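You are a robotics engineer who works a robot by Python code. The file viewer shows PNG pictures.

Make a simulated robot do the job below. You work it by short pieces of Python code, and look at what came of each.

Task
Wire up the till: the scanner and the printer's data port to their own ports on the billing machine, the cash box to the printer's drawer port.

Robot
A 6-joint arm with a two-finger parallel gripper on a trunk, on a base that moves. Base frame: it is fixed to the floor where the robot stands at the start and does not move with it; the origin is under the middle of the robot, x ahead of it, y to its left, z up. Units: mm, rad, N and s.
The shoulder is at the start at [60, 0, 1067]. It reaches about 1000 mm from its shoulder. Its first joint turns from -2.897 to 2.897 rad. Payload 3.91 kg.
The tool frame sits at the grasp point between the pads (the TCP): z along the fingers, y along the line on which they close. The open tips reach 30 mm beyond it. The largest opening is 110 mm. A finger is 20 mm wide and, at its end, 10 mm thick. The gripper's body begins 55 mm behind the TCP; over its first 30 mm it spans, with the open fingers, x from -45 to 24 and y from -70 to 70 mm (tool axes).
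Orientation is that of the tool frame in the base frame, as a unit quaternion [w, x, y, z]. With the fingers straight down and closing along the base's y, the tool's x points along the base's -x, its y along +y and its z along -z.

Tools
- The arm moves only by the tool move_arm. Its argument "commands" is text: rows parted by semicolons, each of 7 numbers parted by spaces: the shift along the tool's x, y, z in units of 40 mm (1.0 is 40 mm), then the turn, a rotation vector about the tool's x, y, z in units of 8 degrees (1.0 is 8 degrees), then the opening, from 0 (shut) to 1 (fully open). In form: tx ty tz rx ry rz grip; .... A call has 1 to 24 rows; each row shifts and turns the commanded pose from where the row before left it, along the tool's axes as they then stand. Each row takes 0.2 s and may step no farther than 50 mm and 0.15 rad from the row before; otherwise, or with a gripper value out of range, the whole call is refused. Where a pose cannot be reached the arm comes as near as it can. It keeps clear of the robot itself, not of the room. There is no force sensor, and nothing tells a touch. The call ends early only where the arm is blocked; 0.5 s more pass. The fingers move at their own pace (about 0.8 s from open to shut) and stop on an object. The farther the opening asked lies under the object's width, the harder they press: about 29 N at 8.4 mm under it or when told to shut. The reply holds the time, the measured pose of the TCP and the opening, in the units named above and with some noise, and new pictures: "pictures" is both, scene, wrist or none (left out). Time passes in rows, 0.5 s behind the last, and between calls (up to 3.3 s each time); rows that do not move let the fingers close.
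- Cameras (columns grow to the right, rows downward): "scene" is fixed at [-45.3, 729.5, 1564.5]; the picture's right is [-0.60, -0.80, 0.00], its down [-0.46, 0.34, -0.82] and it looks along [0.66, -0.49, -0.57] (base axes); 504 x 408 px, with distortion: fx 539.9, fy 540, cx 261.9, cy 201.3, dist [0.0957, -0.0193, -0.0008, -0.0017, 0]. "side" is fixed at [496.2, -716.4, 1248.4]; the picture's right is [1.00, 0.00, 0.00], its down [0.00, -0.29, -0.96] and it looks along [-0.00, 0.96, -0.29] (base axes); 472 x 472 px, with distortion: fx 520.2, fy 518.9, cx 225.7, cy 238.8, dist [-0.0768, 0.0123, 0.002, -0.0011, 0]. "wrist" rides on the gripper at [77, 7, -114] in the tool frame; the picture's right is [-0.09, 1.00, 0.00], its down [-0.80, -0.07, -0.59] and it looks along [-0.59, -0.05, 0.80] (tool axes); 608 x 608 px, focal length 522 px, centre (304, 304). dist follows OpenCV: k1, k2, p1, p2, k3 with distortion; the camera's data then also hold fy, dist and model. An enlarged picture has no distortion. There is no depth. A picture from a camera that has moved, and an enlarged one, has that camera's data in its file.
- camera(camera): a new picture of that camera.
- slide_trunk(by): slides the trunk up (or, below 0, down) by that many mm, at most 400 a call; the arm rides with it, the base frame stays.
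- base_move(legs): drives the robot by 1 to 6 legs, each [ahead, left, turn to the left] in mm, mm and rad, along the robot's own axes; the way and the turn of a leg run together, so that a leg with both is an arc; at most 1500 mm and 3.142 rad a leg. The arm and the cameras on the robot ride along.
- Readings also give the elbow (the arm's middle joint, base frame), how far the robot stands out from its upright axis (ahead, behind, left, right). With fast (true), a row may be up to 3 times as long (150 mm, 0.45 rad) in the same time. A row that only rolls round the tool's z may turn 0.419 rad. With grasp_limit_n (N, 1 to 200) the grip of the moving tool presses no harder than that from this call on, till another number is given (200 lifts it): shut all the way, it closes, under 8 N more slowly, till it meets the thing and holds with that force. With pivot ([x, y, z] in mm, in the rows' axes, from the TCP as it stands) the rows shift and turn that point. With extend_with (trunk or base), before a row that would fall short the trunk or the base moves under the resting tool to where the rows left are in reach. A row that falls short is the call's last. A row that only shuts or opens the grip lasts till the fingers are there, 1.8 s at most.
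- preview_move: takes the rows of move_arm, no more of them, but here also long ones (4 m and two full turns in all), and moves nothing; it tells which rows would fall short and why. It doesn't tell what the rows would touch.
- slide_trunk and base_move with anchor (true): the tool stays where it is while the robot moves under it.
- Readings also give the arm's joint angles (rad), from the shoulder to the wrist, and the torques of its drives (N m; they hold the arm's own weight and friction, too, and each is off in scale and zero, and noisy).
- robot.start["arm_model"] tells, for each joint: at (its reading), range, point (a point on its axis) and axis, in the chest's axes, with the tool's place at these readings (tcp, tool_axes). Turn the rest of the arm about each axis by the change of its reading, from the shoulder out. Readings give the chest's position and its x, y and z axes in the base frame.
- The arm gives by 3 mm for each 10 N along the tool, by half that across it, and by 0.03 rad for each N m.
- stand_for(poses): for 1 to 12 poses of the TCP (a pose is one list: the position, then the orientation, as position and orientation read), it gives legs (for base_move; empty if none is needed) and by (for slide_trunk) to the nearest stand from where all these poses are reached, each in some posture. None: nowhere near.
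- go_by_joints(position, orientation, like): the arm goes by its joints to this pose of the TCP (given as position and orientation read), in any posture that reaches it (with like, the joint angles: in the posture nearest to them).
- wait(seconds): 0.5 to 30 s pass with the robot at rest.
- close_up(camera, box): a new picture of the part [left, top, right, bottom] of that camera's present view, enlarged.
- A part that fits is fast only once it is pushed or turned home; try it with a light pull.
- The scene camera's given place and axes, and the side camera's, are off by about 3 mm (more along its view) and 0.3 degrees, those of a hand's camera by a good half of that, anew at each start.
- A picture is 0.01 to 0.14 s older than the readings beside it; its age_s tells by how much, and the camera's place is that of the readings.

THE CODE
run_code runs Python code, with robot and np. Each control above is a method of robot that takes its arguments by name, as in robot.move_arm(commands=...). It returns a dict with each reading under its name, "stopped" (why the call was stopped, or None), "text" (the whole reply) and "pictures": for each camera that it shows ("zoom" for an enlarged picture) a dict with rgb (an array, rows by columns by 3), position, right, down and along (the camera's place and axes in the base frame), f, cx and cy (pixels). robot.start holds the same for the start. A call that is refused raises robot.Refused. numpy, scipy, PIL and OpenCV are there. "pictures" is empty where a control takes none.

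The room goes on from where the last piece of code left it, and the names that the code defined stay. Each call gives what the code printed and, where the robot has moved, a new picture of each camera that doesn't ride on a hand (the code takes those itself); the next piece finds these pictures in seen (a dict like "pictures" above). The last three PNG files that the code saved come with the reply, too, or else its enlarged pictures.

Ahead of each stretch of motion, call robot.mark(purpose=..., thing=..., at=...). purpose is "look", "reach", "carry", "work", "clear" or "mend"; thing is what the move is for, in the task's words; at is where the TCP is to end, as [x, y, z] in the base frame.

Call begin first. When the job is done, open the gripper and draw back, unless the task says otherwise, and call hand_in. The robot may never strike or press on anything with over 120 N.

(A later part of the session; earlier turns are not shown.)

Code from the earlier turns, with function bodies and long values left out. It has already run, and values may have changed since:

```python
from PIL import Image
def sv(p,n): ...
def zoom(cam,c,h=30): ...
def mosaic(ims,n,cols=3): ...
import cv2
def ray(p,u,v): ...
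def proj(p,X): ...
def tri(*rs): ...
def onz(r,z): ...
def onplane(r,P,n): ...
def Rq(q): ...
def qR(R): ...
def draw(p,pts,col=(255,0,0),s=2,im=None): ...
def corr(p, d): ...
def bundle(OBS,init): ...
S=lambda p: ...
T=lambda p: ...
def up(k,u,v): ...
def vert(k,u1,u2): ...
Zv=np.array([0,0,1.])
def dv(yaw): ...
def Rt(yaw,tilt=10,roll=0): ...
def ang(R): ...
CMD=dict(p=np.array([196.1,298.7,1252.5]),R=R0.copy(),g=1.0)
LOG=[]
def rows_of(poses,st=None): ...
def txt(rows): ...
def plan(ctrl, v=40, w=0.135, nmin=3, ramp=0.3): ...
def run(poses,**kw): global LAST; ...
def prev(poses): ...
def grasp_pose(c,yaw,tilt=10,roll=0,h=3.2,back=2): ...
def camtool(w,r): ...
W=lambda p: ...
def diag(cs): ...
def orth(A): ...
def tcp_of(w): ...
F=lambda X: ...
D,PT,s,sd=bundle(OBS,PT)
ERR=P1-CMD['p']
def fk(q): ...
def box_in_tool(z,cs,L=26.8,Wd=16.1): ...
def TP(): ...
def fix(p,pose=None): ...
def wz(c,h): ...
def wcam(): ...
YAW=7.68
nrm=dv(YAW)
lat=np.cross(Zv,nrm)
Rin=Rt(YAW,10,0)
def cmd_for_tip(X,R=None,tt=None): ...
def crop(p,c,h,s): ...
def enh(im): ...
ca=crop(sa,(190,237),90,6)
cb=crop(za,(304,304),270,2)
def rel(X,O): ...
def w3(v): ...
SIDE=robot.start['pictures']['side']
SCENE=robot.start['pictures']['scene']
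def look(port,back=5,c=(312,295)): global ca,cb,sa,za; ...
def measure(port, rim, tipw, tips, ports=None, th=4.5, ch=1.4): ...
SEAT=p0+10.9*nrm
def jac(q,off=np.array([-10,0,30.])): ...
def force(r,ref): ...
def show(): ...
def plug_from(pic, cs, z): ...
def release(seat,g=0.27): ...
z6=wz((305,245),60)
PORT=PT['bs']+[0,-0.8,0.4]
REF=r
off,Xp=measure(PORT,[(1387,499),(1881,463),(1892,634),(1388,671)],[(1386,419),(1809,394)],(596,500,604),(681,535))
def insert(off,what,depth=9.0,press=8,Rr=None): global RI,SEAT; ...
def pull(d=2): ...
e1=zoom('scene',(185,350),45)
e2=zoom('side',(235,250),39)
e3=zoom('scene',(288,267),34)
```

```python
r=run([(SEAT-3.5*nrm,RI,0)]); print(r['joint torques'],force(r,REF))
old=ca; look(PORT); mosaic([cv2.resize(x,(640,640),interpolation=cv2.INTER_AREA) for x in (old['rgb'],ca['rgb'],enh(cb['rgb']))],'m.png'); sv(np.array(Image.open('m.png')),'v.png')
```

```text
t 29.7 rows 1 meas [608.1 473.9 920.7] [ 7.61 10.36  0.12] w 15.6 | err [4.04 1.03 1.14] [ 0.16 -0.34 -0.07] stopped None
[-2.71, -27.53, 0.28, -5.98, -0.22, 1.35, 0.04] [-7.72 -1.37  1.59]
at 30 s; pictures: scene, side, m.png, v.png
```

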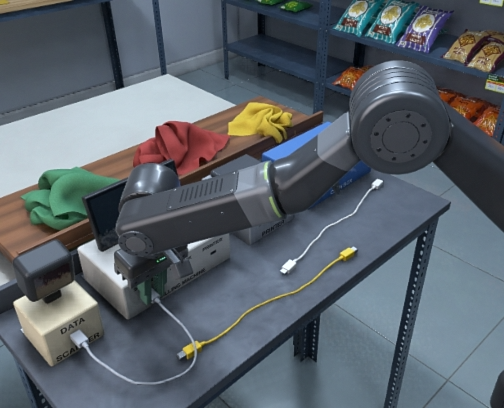

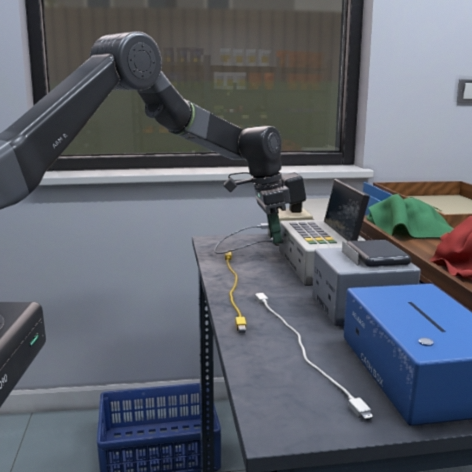

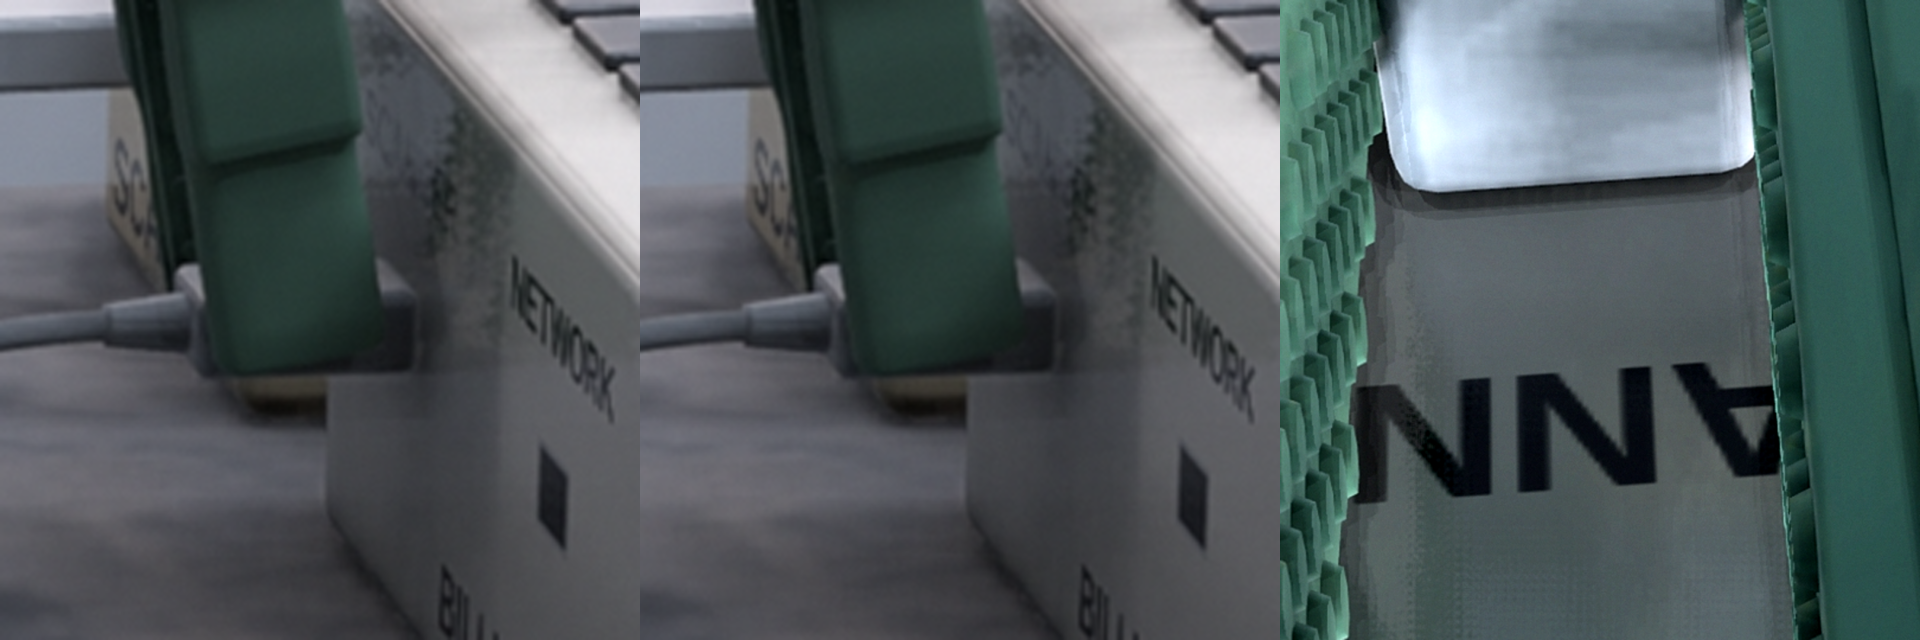

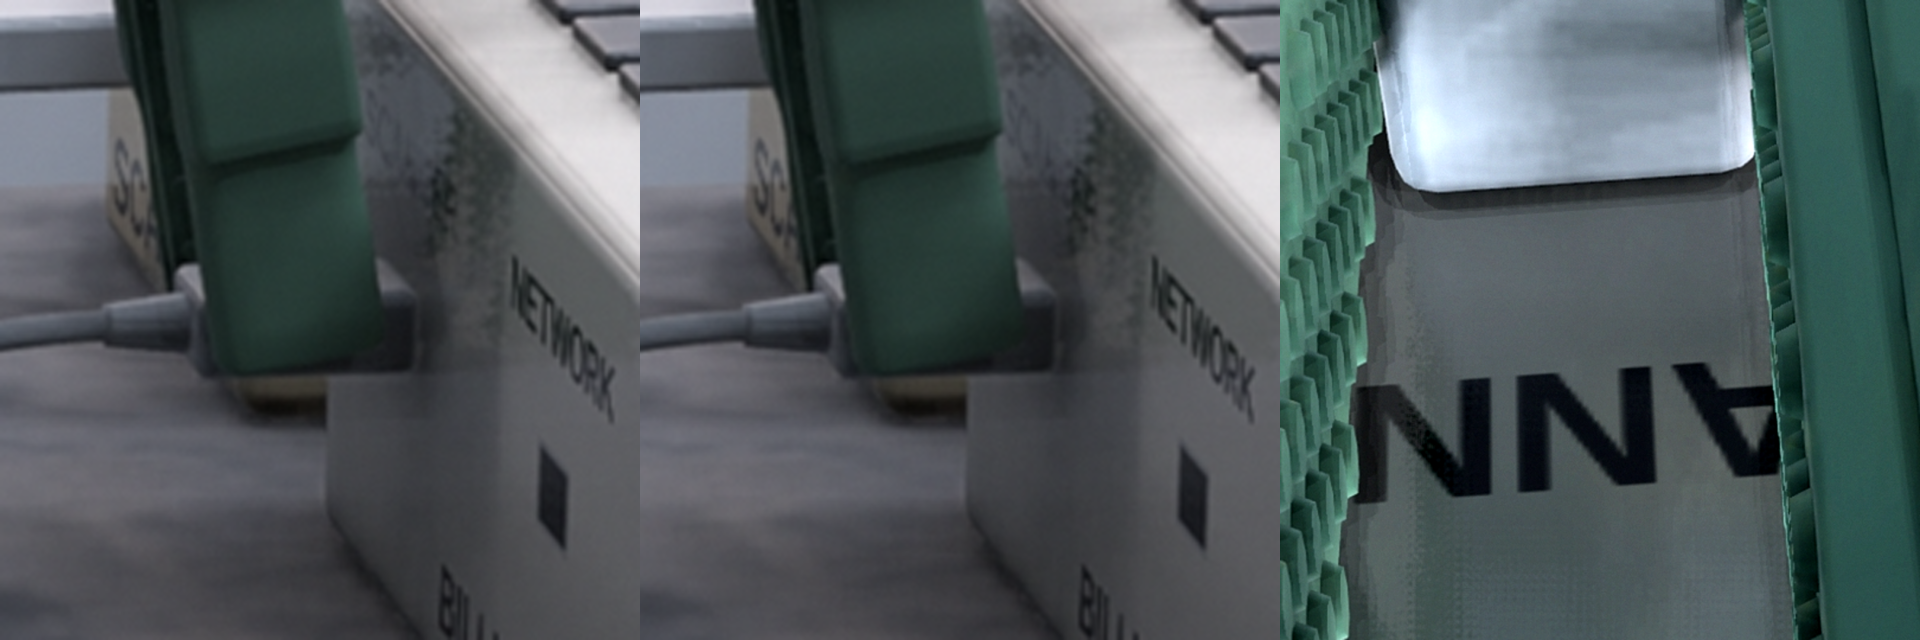

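```python
O=PT['bs'].copy(); O[2]=0
sc0=S(SCENE); sd0=T(SIDE)
def uvw(X): return rel(X,O)
for u in [(449,205),(400,243),(330,300),(260,358),(200,407)]: print('edge',u,onz(ray(sc0,*u),850.5),uvw(onz(ray(sc0,*u),850.5)))
print('side corner',uvw(onz(ray(sd0,192,237),850.5)),uvw(onz(ray(sd0,245,458),850.5)))
for u in [(301,215),(285,280),(240,314),(180,338),(110,353),(50,352)]:
    for z in (853,866): print(u,z,uvw(onz(ray(S(e1),*u),z)),end=' | ')
    print()
for k in PT: print(k,uvw(PT[k]))
# top view of the table
def topview(p,z=852,s=1.5):
    a_=np.arange(60,-300,-1/s); l_=np.arange(230,-800,-1/s)
    Lg,Ag=np.meshgrid(l_,a_); X=O+Ag[...,None]*nrm+Lg[...,None]*lat+[0,0,z]
    uv=proj(p,X.reshape(-1,3)).reshape(*Lg.shape,2).astype(np.float32)
    im=cv2.remap(p['rgb'],uv[...,0],uv[...,1],cv2.INTER_CUBIC)
    for l in range(200,-800,-100): x=int((230-l)*s); cv2.line(im,(x,0),(x,8),(255,0,0)); cv2.putText(im,str(l),(x-12,22),0,0.45,(255,0,0))
    for a1 in range(0,-300,-50): y=int((60-a1)*s); cv2.line(im,(0,y),(8,y),(255,0,0)); cv2.putText(im,str(a1),(10,y+4),0,0.45,(255,0,0))
    return im
sv(topview(S(seen['scene'])),'v.png')
```

```text
edge (449, 205) [ 512.41 -216.81  850.5 ] [-209.98 -670.37  850.5 ]
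edge (400, 243) [485.77 -24.21 850.5 ] [-210.64 -475.94  850.5 ]
edge (330, 300) [450.69 203.86 850.5 ] [-214.92 -245.22  850.5 ]
edge (260, 358) [422.61 383.95 850.5 ] [-218.68  -63.    850.5 ]
edge (200, 407) [404.94 507.74 850.5 ] [-219.65   62.04  850.5 ]
side corner [-205.75  195.78  850.5 ] [-208.12 -692.09  850.5 ]
(301, 215) 853 [-137.56    4.84  853.  ] | (301, 215) 866 [-146.71   10.97  866.  ] | 
(285, 280) 853 [-156.     26.72  853.  ] | (285, 280) 866 [-164.82   32.45  866.  ] | 
(240, 314) 853 [-156.41   46.74  853.  ] | (240, 314) 866 [-165.22   52.1   866.  ] | 
(180, 338) 853 [-149.94   67.43  853.  ] | (180, 338) 866 [-158.86   72.41  866.  ] | 
(110, 353) 853 [-138.21   88.04  853.  ] | (110, 353) 866 [-147.35   92.65  866.  ] | 
(50, 352) 853 [-123.58  102.37  853.  ] | (50, 352) 866 [-132.99  106.71  866.  ] | 
bn [ -0.44 -74.72 891.47]
bp [  -0.31 -150.07  891.51]
bs [  0.     0.   891.33]
cb [  -0.49 -484.86  891.43]
gL [-37.55 -38.55 860.15]
gR [ -37.43 -410.41  859.69]
pd [  -0.42 -279.07  891.36]
pr [  -0.37 -350.86  891.27]
sc [  0.24 135.43 891.36]
wL [-103.24 -254.73  859.55]
wR [ -47.5  -623.19  858.89]
yL [-133.31    6.87  862.54]
yR [-160.72 -363.3   862.94]
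at 30 s; pictures: v.png
```

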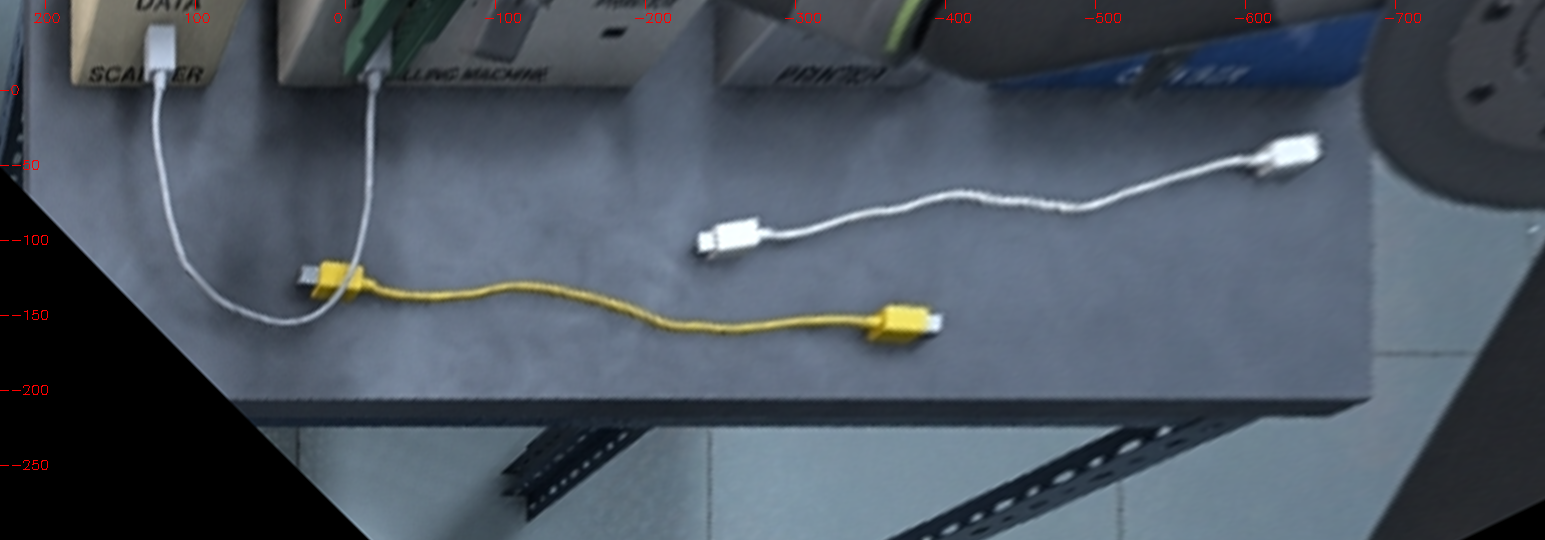

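```python
gp,Rg=grasp_pose([562.6,209.4],107.3,10,0,3.0,2.0)
hov=gp-40*Rg[:,2]-ERR
release(SEAT-1.2*nrm)
p0=CMD['p'].copy()
path=plan([(p0+w3([-16,0,62]),Rin,0.27),((p0+hov)/2+[-20,0,60],Rt(58,10,0),0.27),(hov-45*Rg[:,2],Rg,0.27),(hov,Rg,0.27)],v=34,w=0.135)
prev(path)
robot.mark(purpose='reach',thing='printer data cable (white), first plug',at=list(map(float,gp)))
r=run(path)
wa=wcam(); uv=proj(W(wa),[562.6,209.4,859.7]); z1=wz(uv,55)
e3=zoom('side',proj(T(SIDE),[590,480,885]),39)
mosaic([wa['rgb'],z1['rgb'],e3['rgb']],'v.png'); sv(np.array(Image.open('v.png')),'v.png')
```

```text
t 30.6 rows 2 meas [607.3 472.8 920.5] [ 7.6  10.23  0.01] w 29.9 | err [ 0.96 -0.38  0.94] [ 0.04 -0.23 -0.08] stopped None
18 every row is in reach
t 34.5 rows 18 meas [565.7 196.  923.2] [107.38   9.84  -0.03] w 29.9 | err [ 1.33 -0.87  2.54] [-0.14 -0.07  0.08] stopped None
at 35 s; pictures: scene, side, v.png
```

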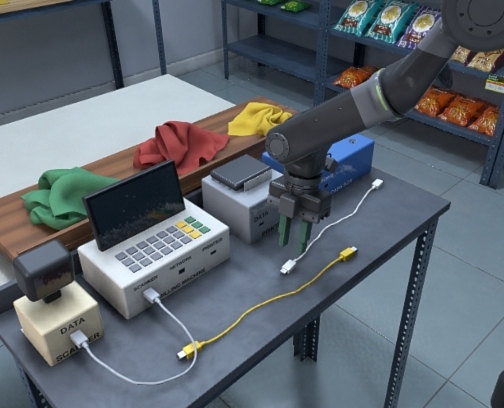

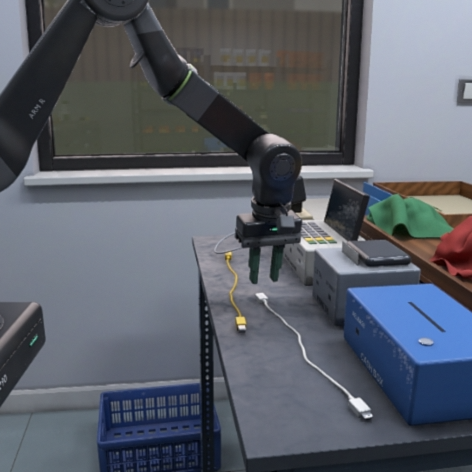

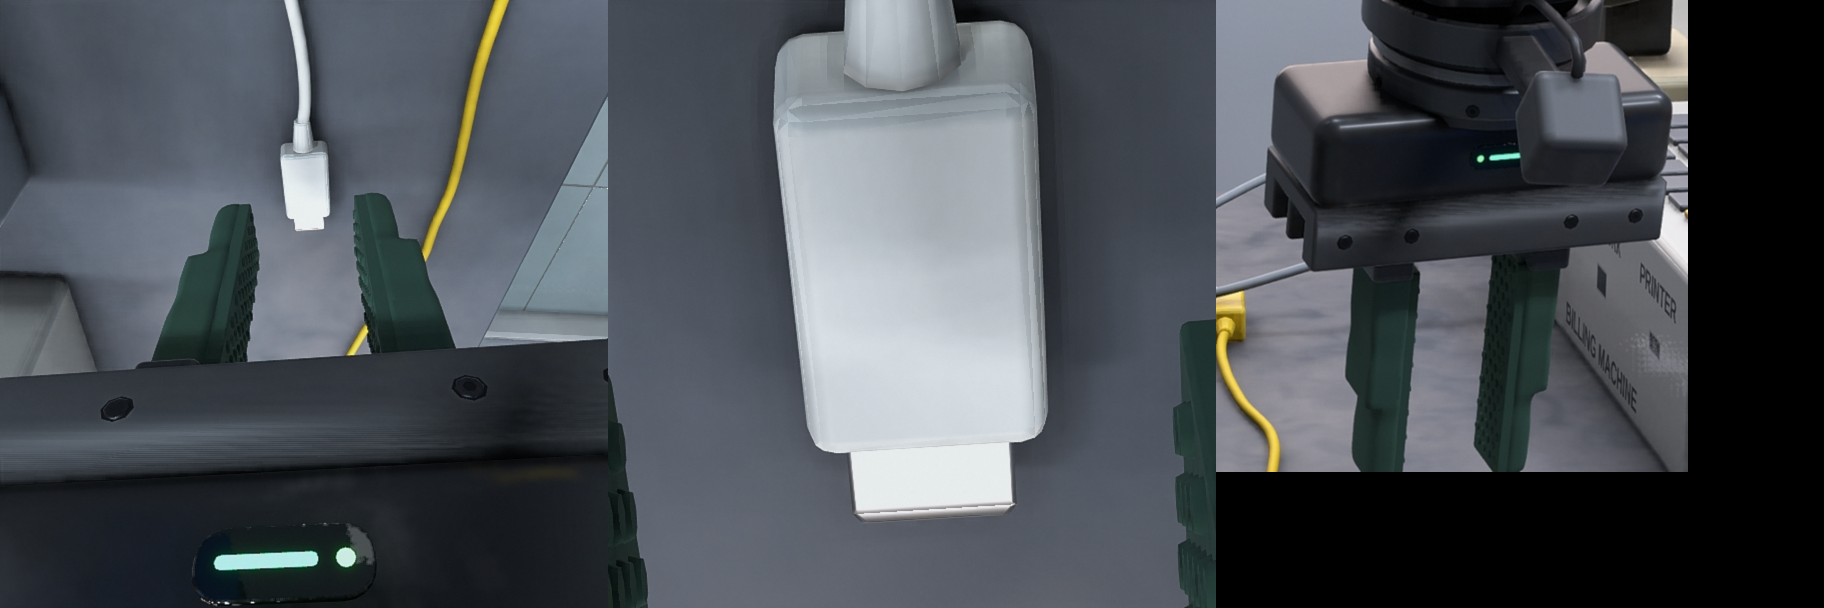

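```python
gc3=[(778-608,117),(1033-608,102),(1045-608,437),(815-608,454)]
print(box_in_tool(z1,gc3))
c_,y_=plug_from(W(z1),[gc3[3],gc3[0],gc3[1],gc3[2]],859.5)
assert np.linalg.norm(c_[:2]-[562.6,209.4])<3 and abs(y_-107.3)<3
def grab(c_,y_,h=2.8,back=2.0,g=0.27,roll=0):
    gp,Rg=grasp_pose(c_,y_,10,roll,h,back); p=gp-ERR
    r=run(plan([(p-15*Rg[:,2],Rg,g),(p,Rg,g)],v=14)+[(p,Rg,0.0)])
    global z6
    z6=wz((305,245),60); s4=zoom('side',proj(T(SIDE),np.r_[c_[:2],875]),39)
    mosaic([wcam()['rgb'],z6['rgb'],cv2.resize(s4['rgb'],(608,608))],'m.png'); sv(np.array(Image.open('m.png')),'v.png')
grab(c_,y_)
```

```text
(array([561.99, 210.02, 856.56]), np.float64(106.10167955331114), array([-3.39,  0.4 , 66.78]), np.float64(2.4764716068073653))
centre [562.48 208.07 859.5 ] yaw 106.07865157407335 cross 0.21199863280853037 L 26.16684181947059 W 15.988651557273318
t 36.3 rows 5 meas [563.3 200.7 882.6] [105.93   9.69   0.12] w 15.9 | err [ 1.26 -1.43  1.53] [-0.33  0.03 -0.15] stopped None
at 36 s; pictures: scene, side, m.png, v.png
```

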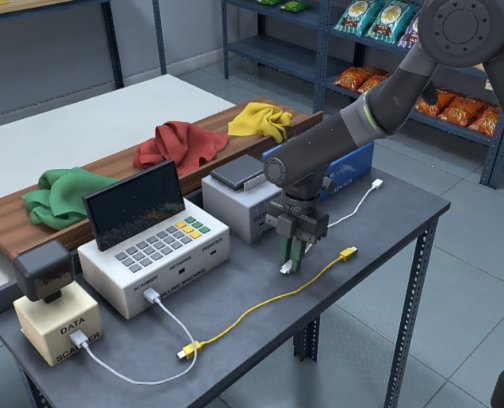

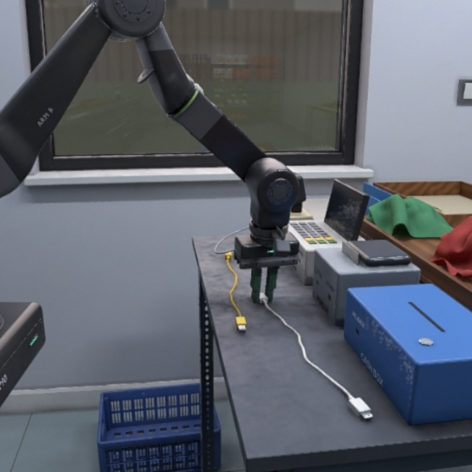

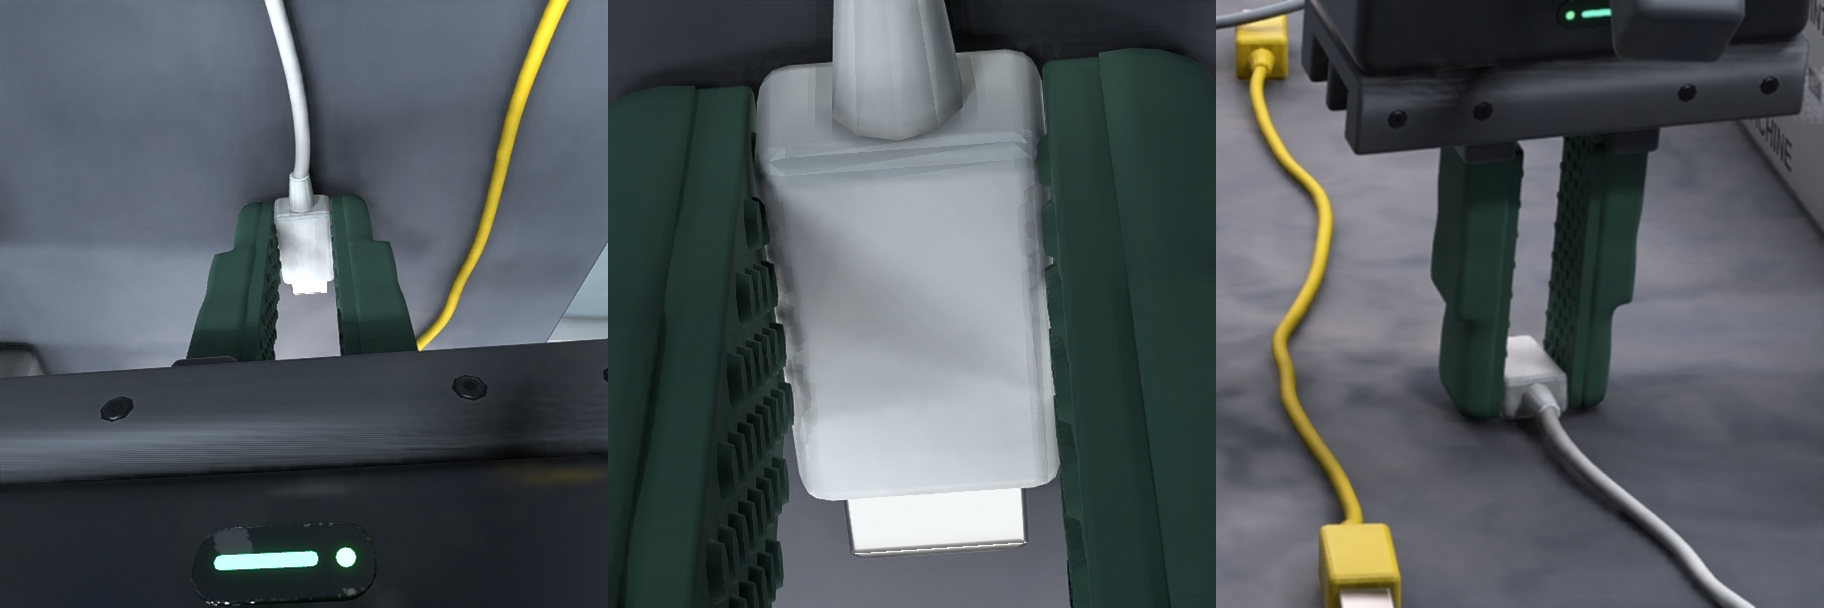

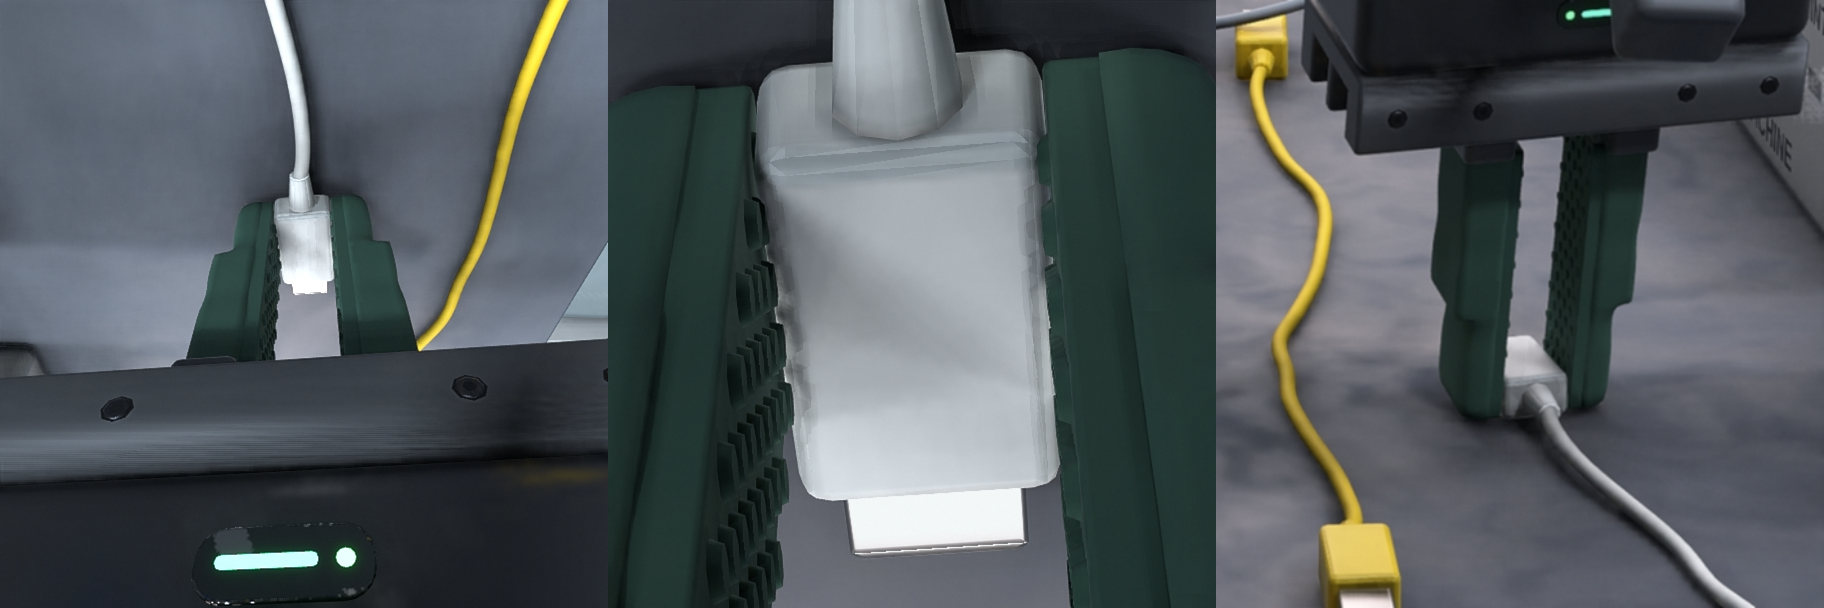

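```python
tip_t=np.array([-26.0,-0.2,32.6])
PORT=PT['bp']+[-0.2,-0.5,0.1]
pre=cmd_for_tip(PORT-8*nrm); p0=CMD['p'].copy()
def AL(a_,l_,z): return O+a_*nrm+l_*lat+z*Zv
ctrl=[(p0+[-2,4,42],Rt(102,10,0),0),(AL(-125,-170,pre[2]+10),Rt(58,10,0),0),(pre-60*nrm+8*lat+[0,0,3],Rt(10,10,0),0),(pre,Rin,0)]
path=plan(ctrl,v=24,w=0.125); prev(path)
robot.mark(purpose='carry',thing="white cable's plug to the billing machine's PRINTER port",at=list(map(float,pre+ERR)))
r=run(path); REF=r
look(PORT,c=(312,298))
```

```text
19 every row is in reach
t 40.5 rows 19 meas [611.6 322.2 919.5] [ 7.93 10.   -0.12] w 15.9 | err [ 2.52 -0.08  1.37] [-0.12 -0.01  0.25] stopped None
at 41 s; pictures: scene, side
```

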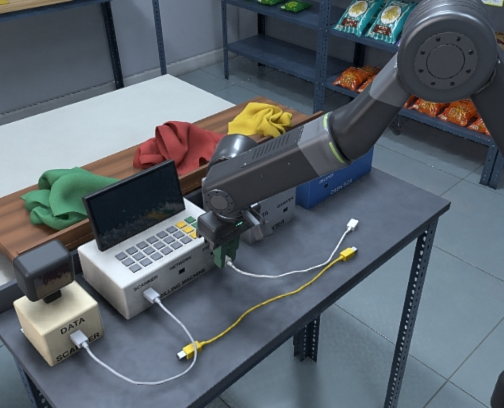

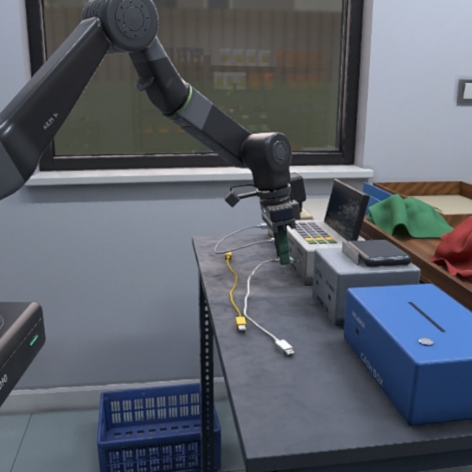

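View /workdir/runs/start0/z.png

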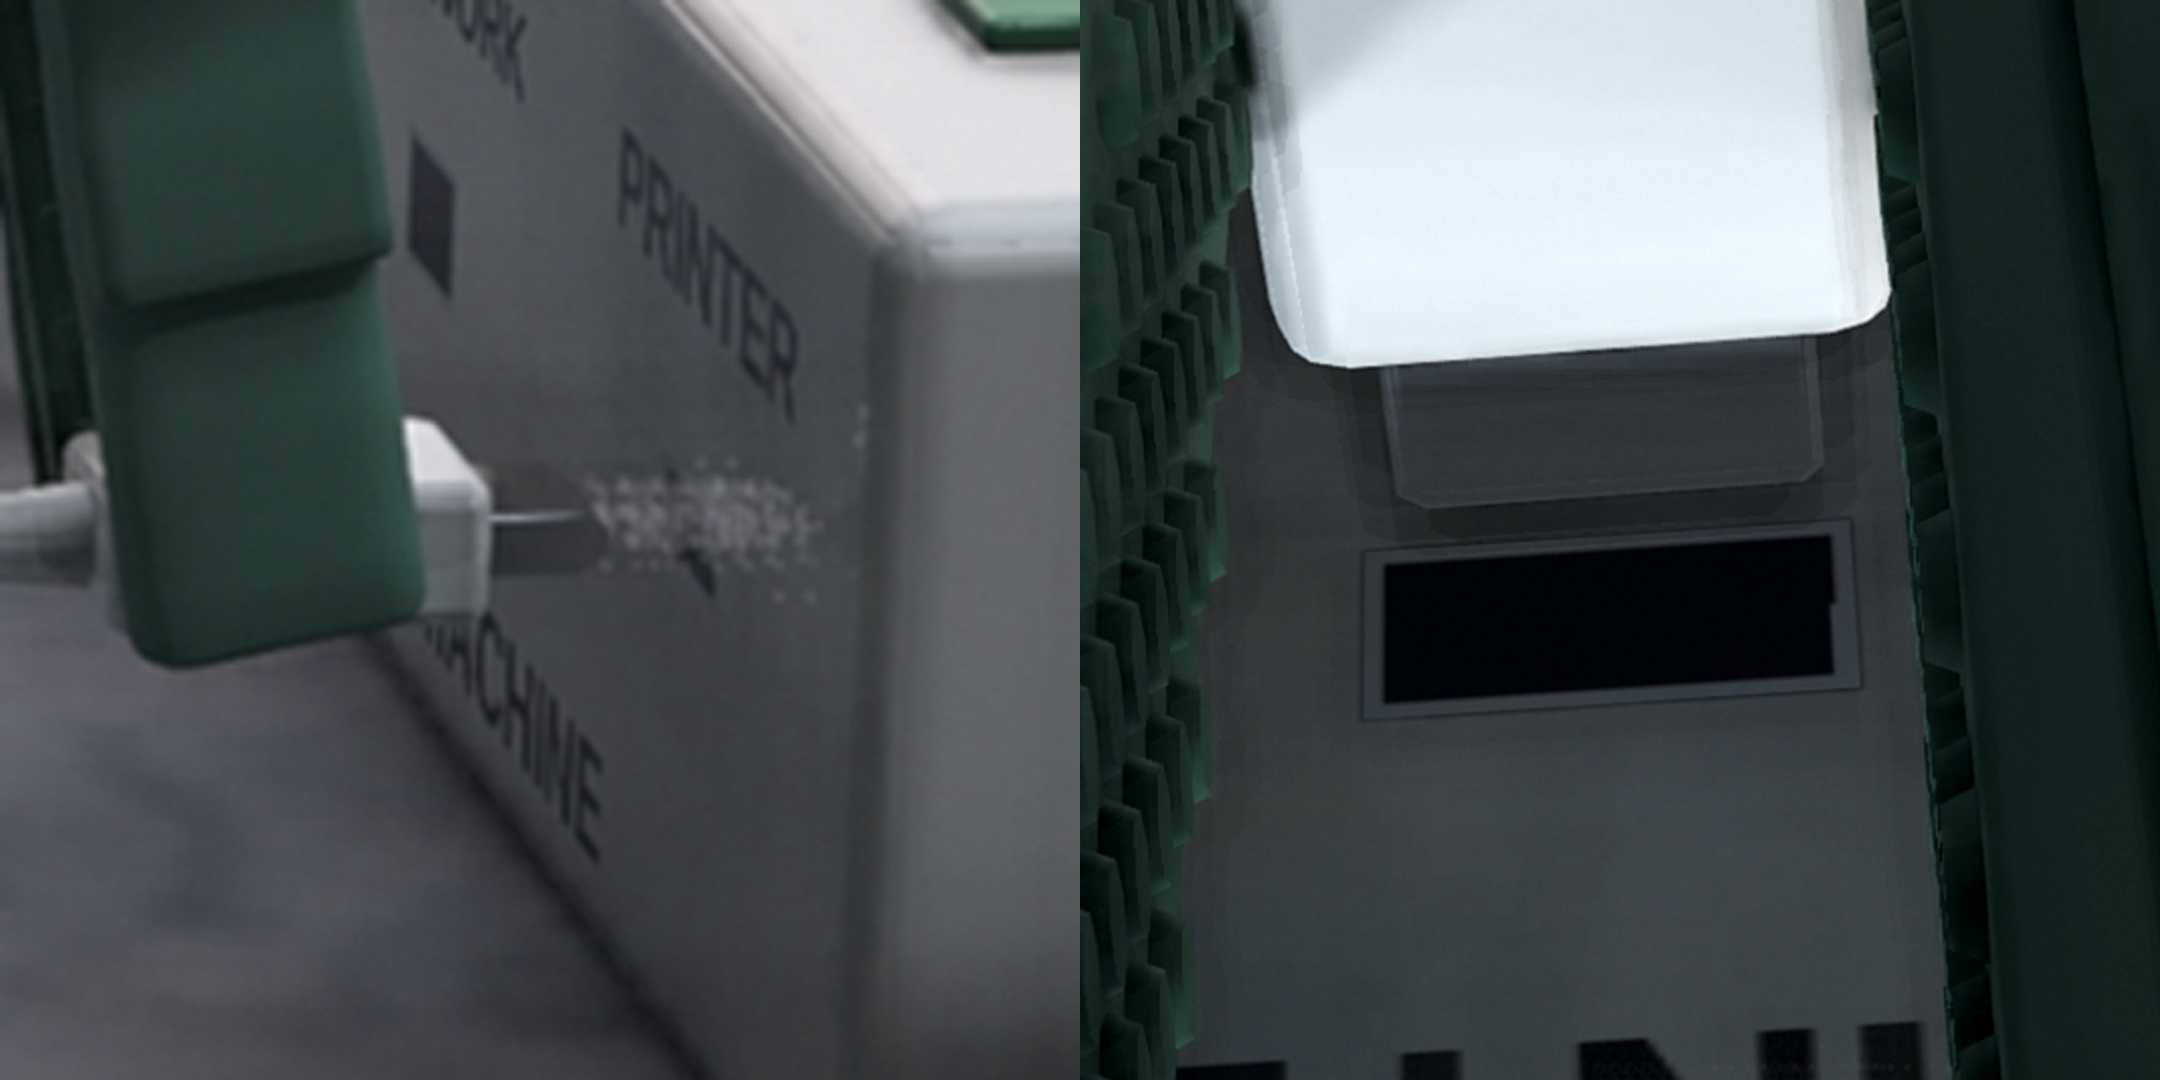

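```python
off,Xp=measure(PORT,[(1364,551),(1850,518),(1861,688),(1363,720)],[(1398,495),(1823,465)],(586,464,574),(691,531.5))
print(off,Xp-PORT,proj(T(ca),PT['bp']))
```

```text
port [650.2  325.89 891.34] wrist [ 0.   -0.06 -0.88] side [0.43 0.   0.48]
width 11.902528215714101 skew 0.00808518329167085 along wrist -7.790355935907979 along side -7.725654630036688 lat 0.6810669211287703 dz 1.1266790821923678
[-7.76  0.68  1.13] [-0.26 -0.45 -0.27] [689.62 531.41]
at 41 s; pictures: none, as the robot has not moved
```

```python
def insert(off,what,depth=9.0,press=8,Rr=None,thr=15.5):
    global SEAT,RI
    RI=Rin if Rr is None else Rr
    p0=CMD['p']+w3([0,-off[1],-off[2]]); face=p0-off[0]*nrm; SEAT=face+depth*nrm
    robot.mark(purpose='work',thing=what,at=list(map(float,SEAT+ERR)))
    ds=[d for d in (-4.5,) if d>off[0]+1]+[-2,0.5,3.5,6.5]+([9.5] if depth>11 else [])+[depth]
    r=run([(face+d*nrm,RI,0) for d in ds]); f=force(r,REF); print('force',f)
    if f[0]>thr: print('does not enter freely'); look(PORT); show(); return False
    r=run([(SEAT+d*nrm,RI,0) for d in (3,6,press,press)]); print('force',force(r,REF))
    look(PORT); show(); return True
def pull(d=2.7):
    r=run([(SEAT+x*nrm,RI,0) for x in (4,0,-d,-d)]); print('force',force(r,REF),r['joint torques'],REF['joint torques'])
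    old=ca; look(PORT); sv(np.hstack([cv2.resize(x,(640,640),interpolation=cv2.INTER_AREA) for x in (old['rgb'],ca['rgb'],enh(cb['rgb']))]),'v.png')
ok=insert(off,"push the white plug into the billing machine's PRINTER port")
```

```text
t 42.0 rows 6 meas [624.  322.3 917.9] [ 8.02  9.17 -0.41] w 15.9 | err [-1.78 -1.54  0.9 ] [-0.52  0.76  0.34] stopped None
force [10.75  0.23  0.39]
t 42.8 rows 4 meas [628.4 325.7 918.9] [ 8.02  8.6  -0.37] w 15.9 | err [-5.31  0.79  1.9 ] [-0.56  1.34  0.34] stopped None
force [19.35  0.16 -0.16]
at 43 s; pictures: scene, side, v.png
```

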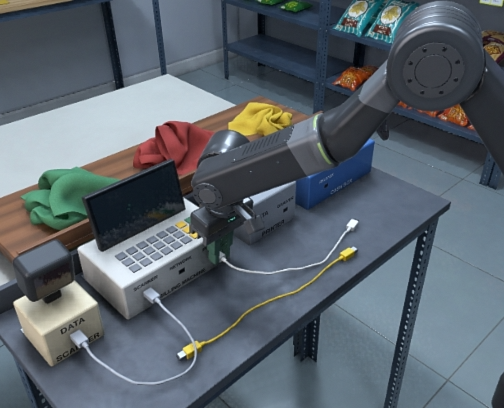

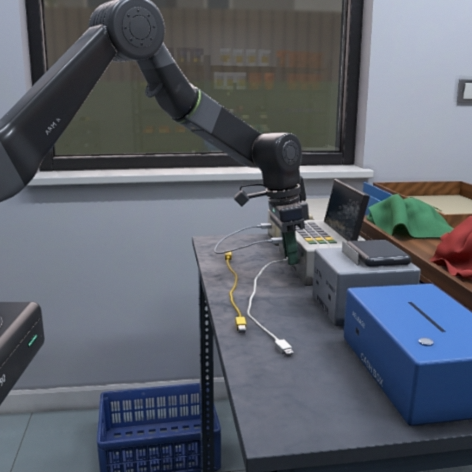

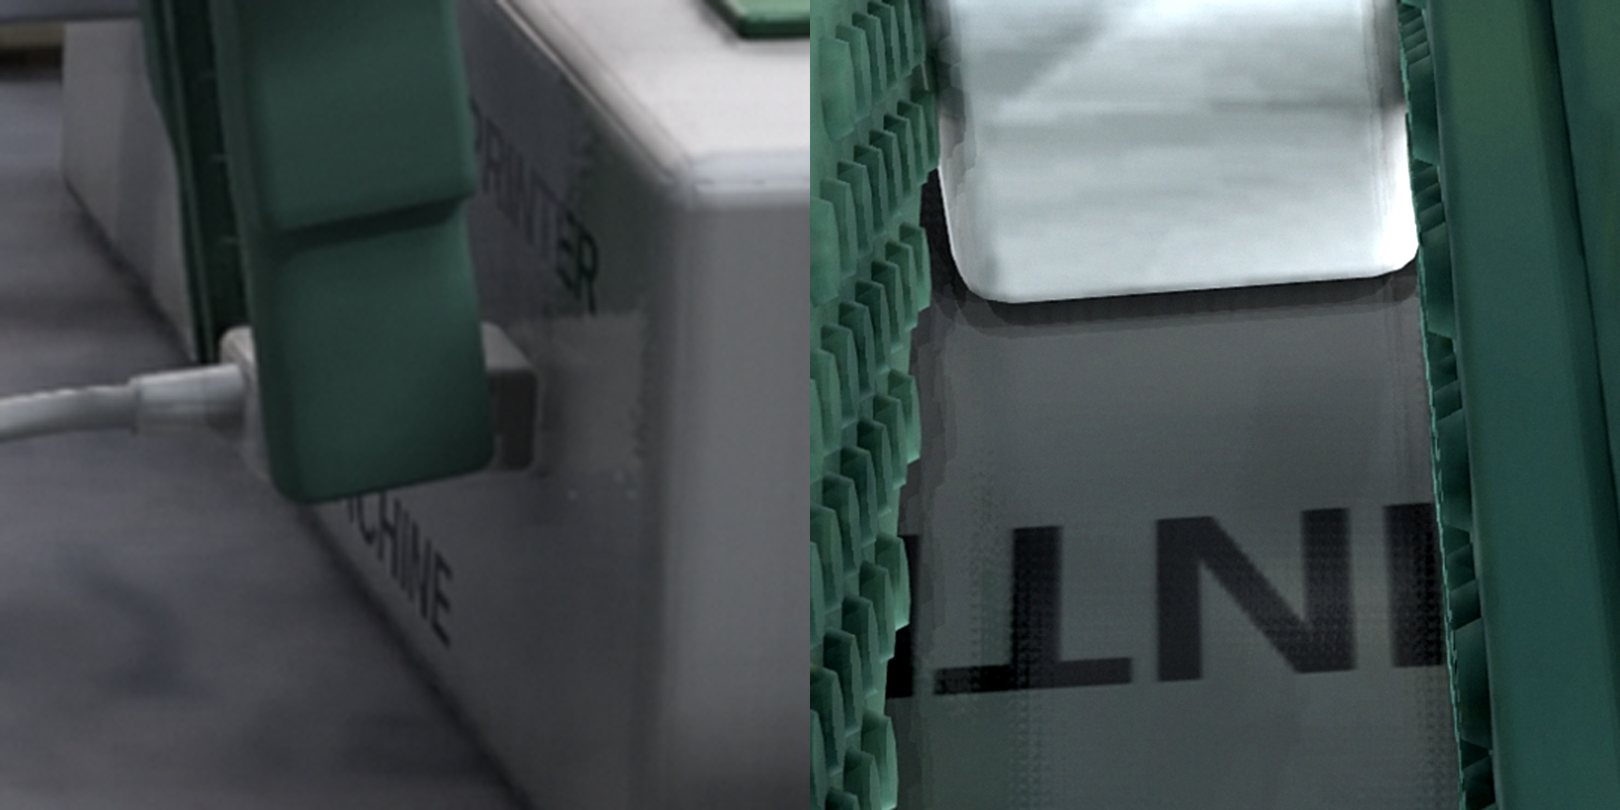

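```python
pull()
e1=zoom('scene',(352,226),34); e2=zoom('side',(284,347),39)
c1=crop(e1,(252,204),100,4); c2=crop(e2,(236,236),100,4)
sv(np.hstack([c1['rgb'],c2['rgb']]),'y.png')
```

```text
t 43.7 rows 4 meas [626.9 324.6 918.9] [ 7.94 10.   -0.  ] w 15.9 | err [3.8  1.12 1.9 ] [-0.   -0.    0.26] stopped None
force [-3.93 -1.02  2.15] [-0.84, -25.57, 0.34, -5.57, -0.81, 0.67, 0.03] [-0.33, -24.79, 0.28, -6.86, -0.96, -0.11, -0.04]
at 44 s; pictures: scene, side, v.png, y.png
```

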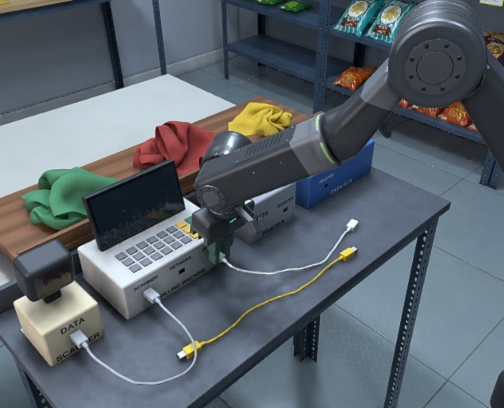

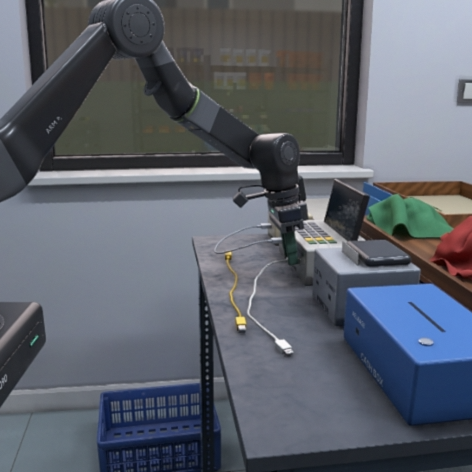

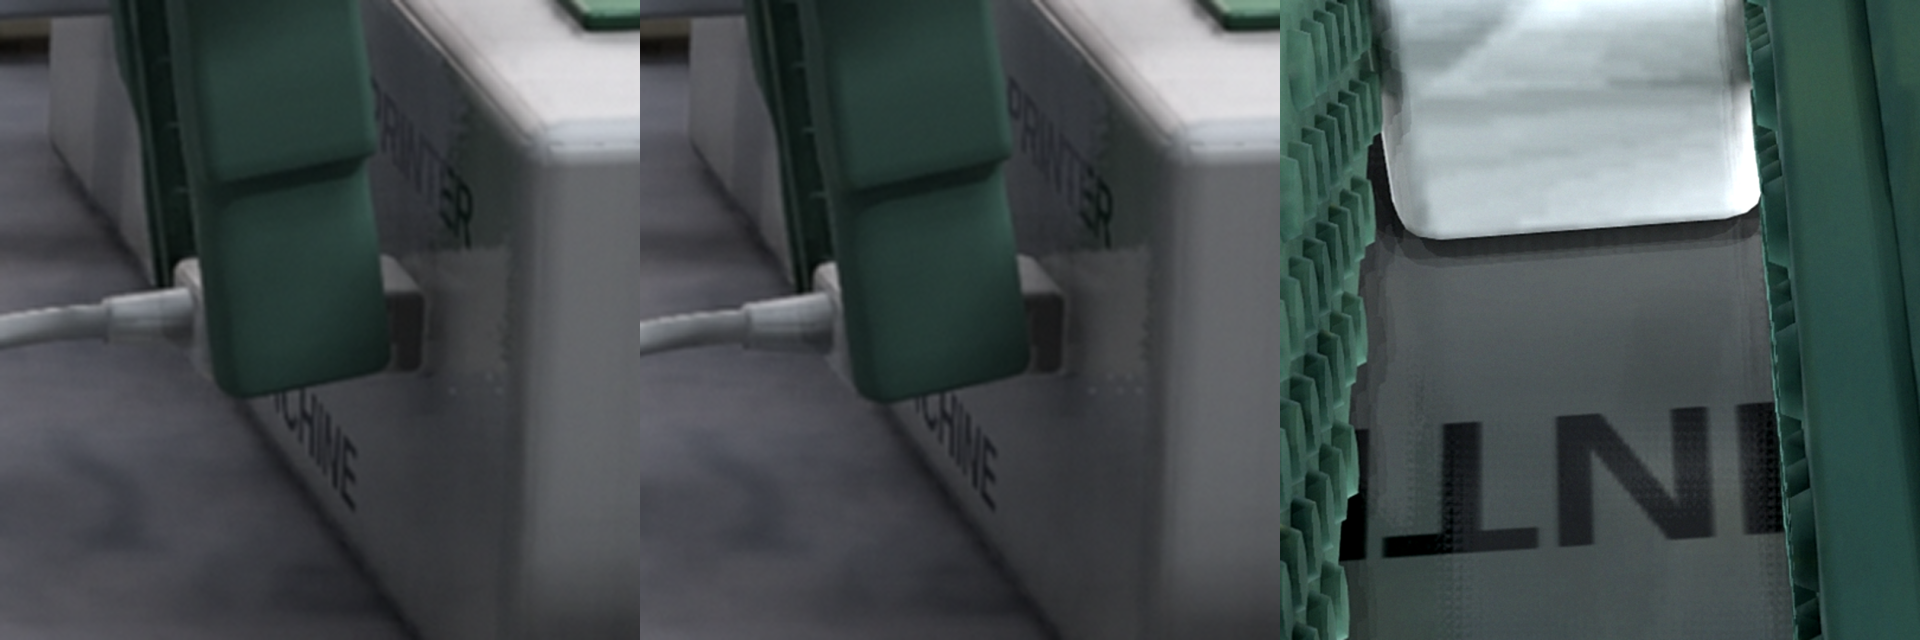

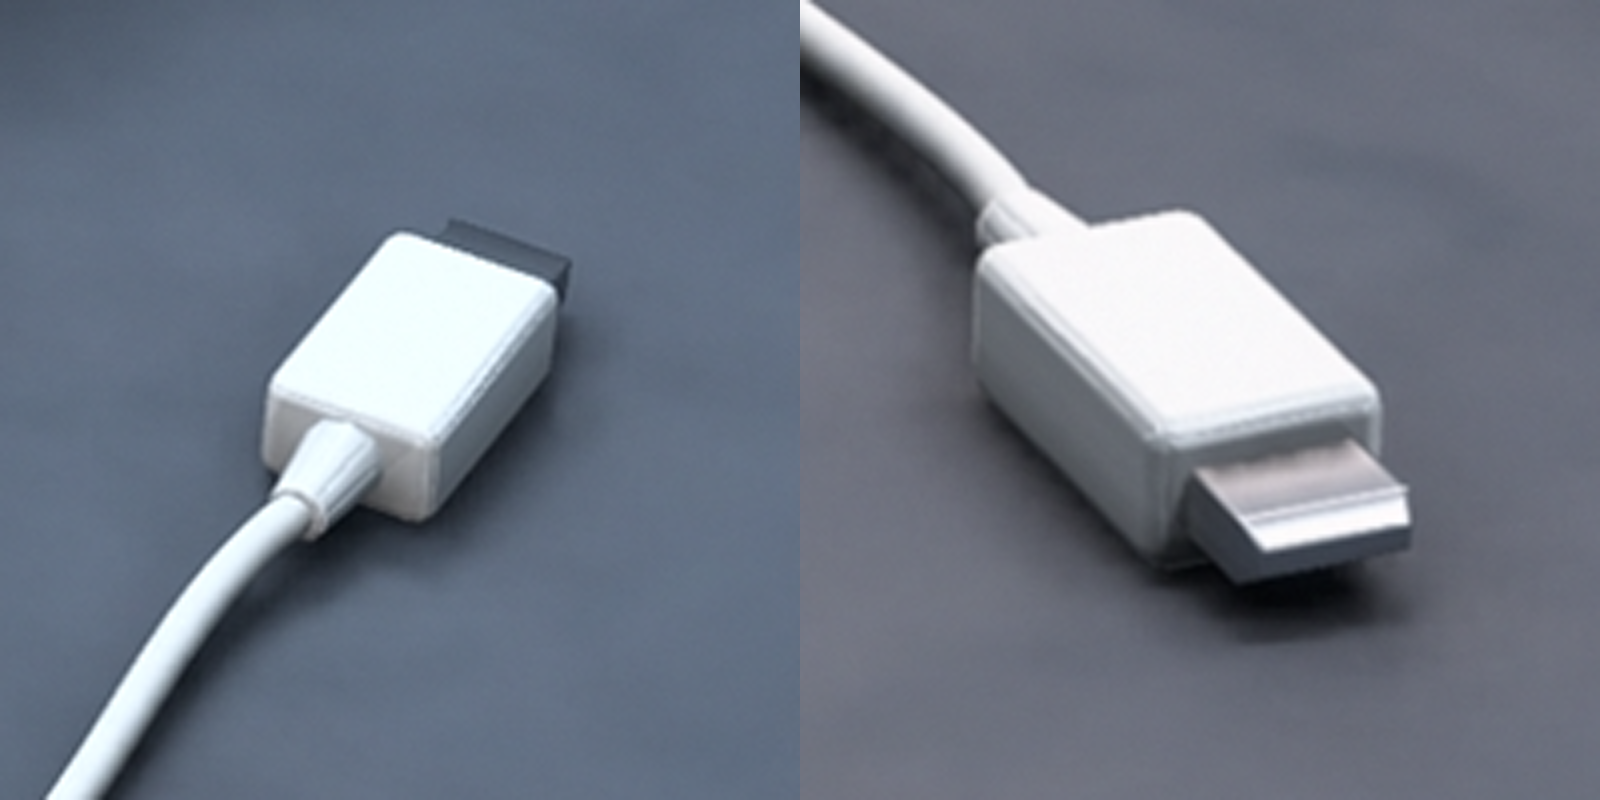

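```python
cs=[(395,228),(266,392),(433,445),(561,286)]; ss=[(1382-800,395),(1190-800,206),(976-800,254),(1160-800,438)]
X,e=tri(ray(S(c1),*diag(cs)),ray(T(c2),*diag(ss))); print(X,e,uvw(X))
c_,y_=plug_from(S(c1),cs,X[2]-0.2); c2_,y2_=plug_from(T(c2),ss,X[2]-0.2)
CE=X.copy(); YE=(y_+y2_)/2
assert uvw(X)[0]<-75
def goto_next(seat,c_,y_,what,g=0.27,lift=60):
    global wa,z1
    gp,Rg=grasp_pose(c_,y_,10,0,3.0,2.0)
    hov=gp-40*Rg[:,2]-ERR
    release(seat)
    p0=CMD['p'].copy()
    path=plan([(p0+w3([-16,0,62]),Rin,0.27),((p0+hov)/2+[-20,0,lift],Rt((YAW+y_)/2,10,0),g),(hov-45*Rg[:,2],Rg,g),(hov,Rg,g)],v=34,w=0.135)
    prev(path)
    robot.mark(purpose='reach',thing=what,at=list(map(float,gp)))
    r=run(path)
    wa=wcam(); uv=proj(W(wa),c_); z1=wz(uv,55)
    e3=zoom('side',proj(T(SIDE),np.r_[c_[:2],878]),39)
    P,R=TP()
    sv(np.hstack([wa['rgb'],z1['rgb'],cv2.resize(draw(T(e3),[P+R@np.array([x,y,30]) for x in(-10,10) for y in(-g*55,g*55)]+[c_]),(608,608),interpolation=cv2.INTER_AREA)]),'v.png')
goto_next(SEAT-0.8*nrm,CE,YE,'printer data cable (white), second plug')
```

```text
[585.13  15.2  858.98] [0.04807599534642881, 0.04807599534614757] [-106.9  -450.16  858.98]
centre [585.57  14.83 858.78] yaw -68.4105845391728 cross 0.6564838134823248 L 28.24394339988544 W 16.142222923144303
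centre [585.23  15.7  858.78] yaw -69.14287189030296 cross 2.1778200480675025 L 27.320748525987355 W 16.298428625346094
t 44.6 rows 2 meas [625.7 323.3 917.8] [ 7.93 10.   -0.12] w 29.9 | err [ 0.71 -0.44  0.8 ] [-0.12 -0.01  0.25] stopped None
16 every row is in reach
t 49.0 rows 16 meas [580.3  30.  920.6] [-68.41  10.06  -0.1 ] w 29.9 | err [ 2.73  0.62 -0.06] [-0.09  0.07  0.37] stopped None
at 49 s; pictures: scene, side, v.png
```

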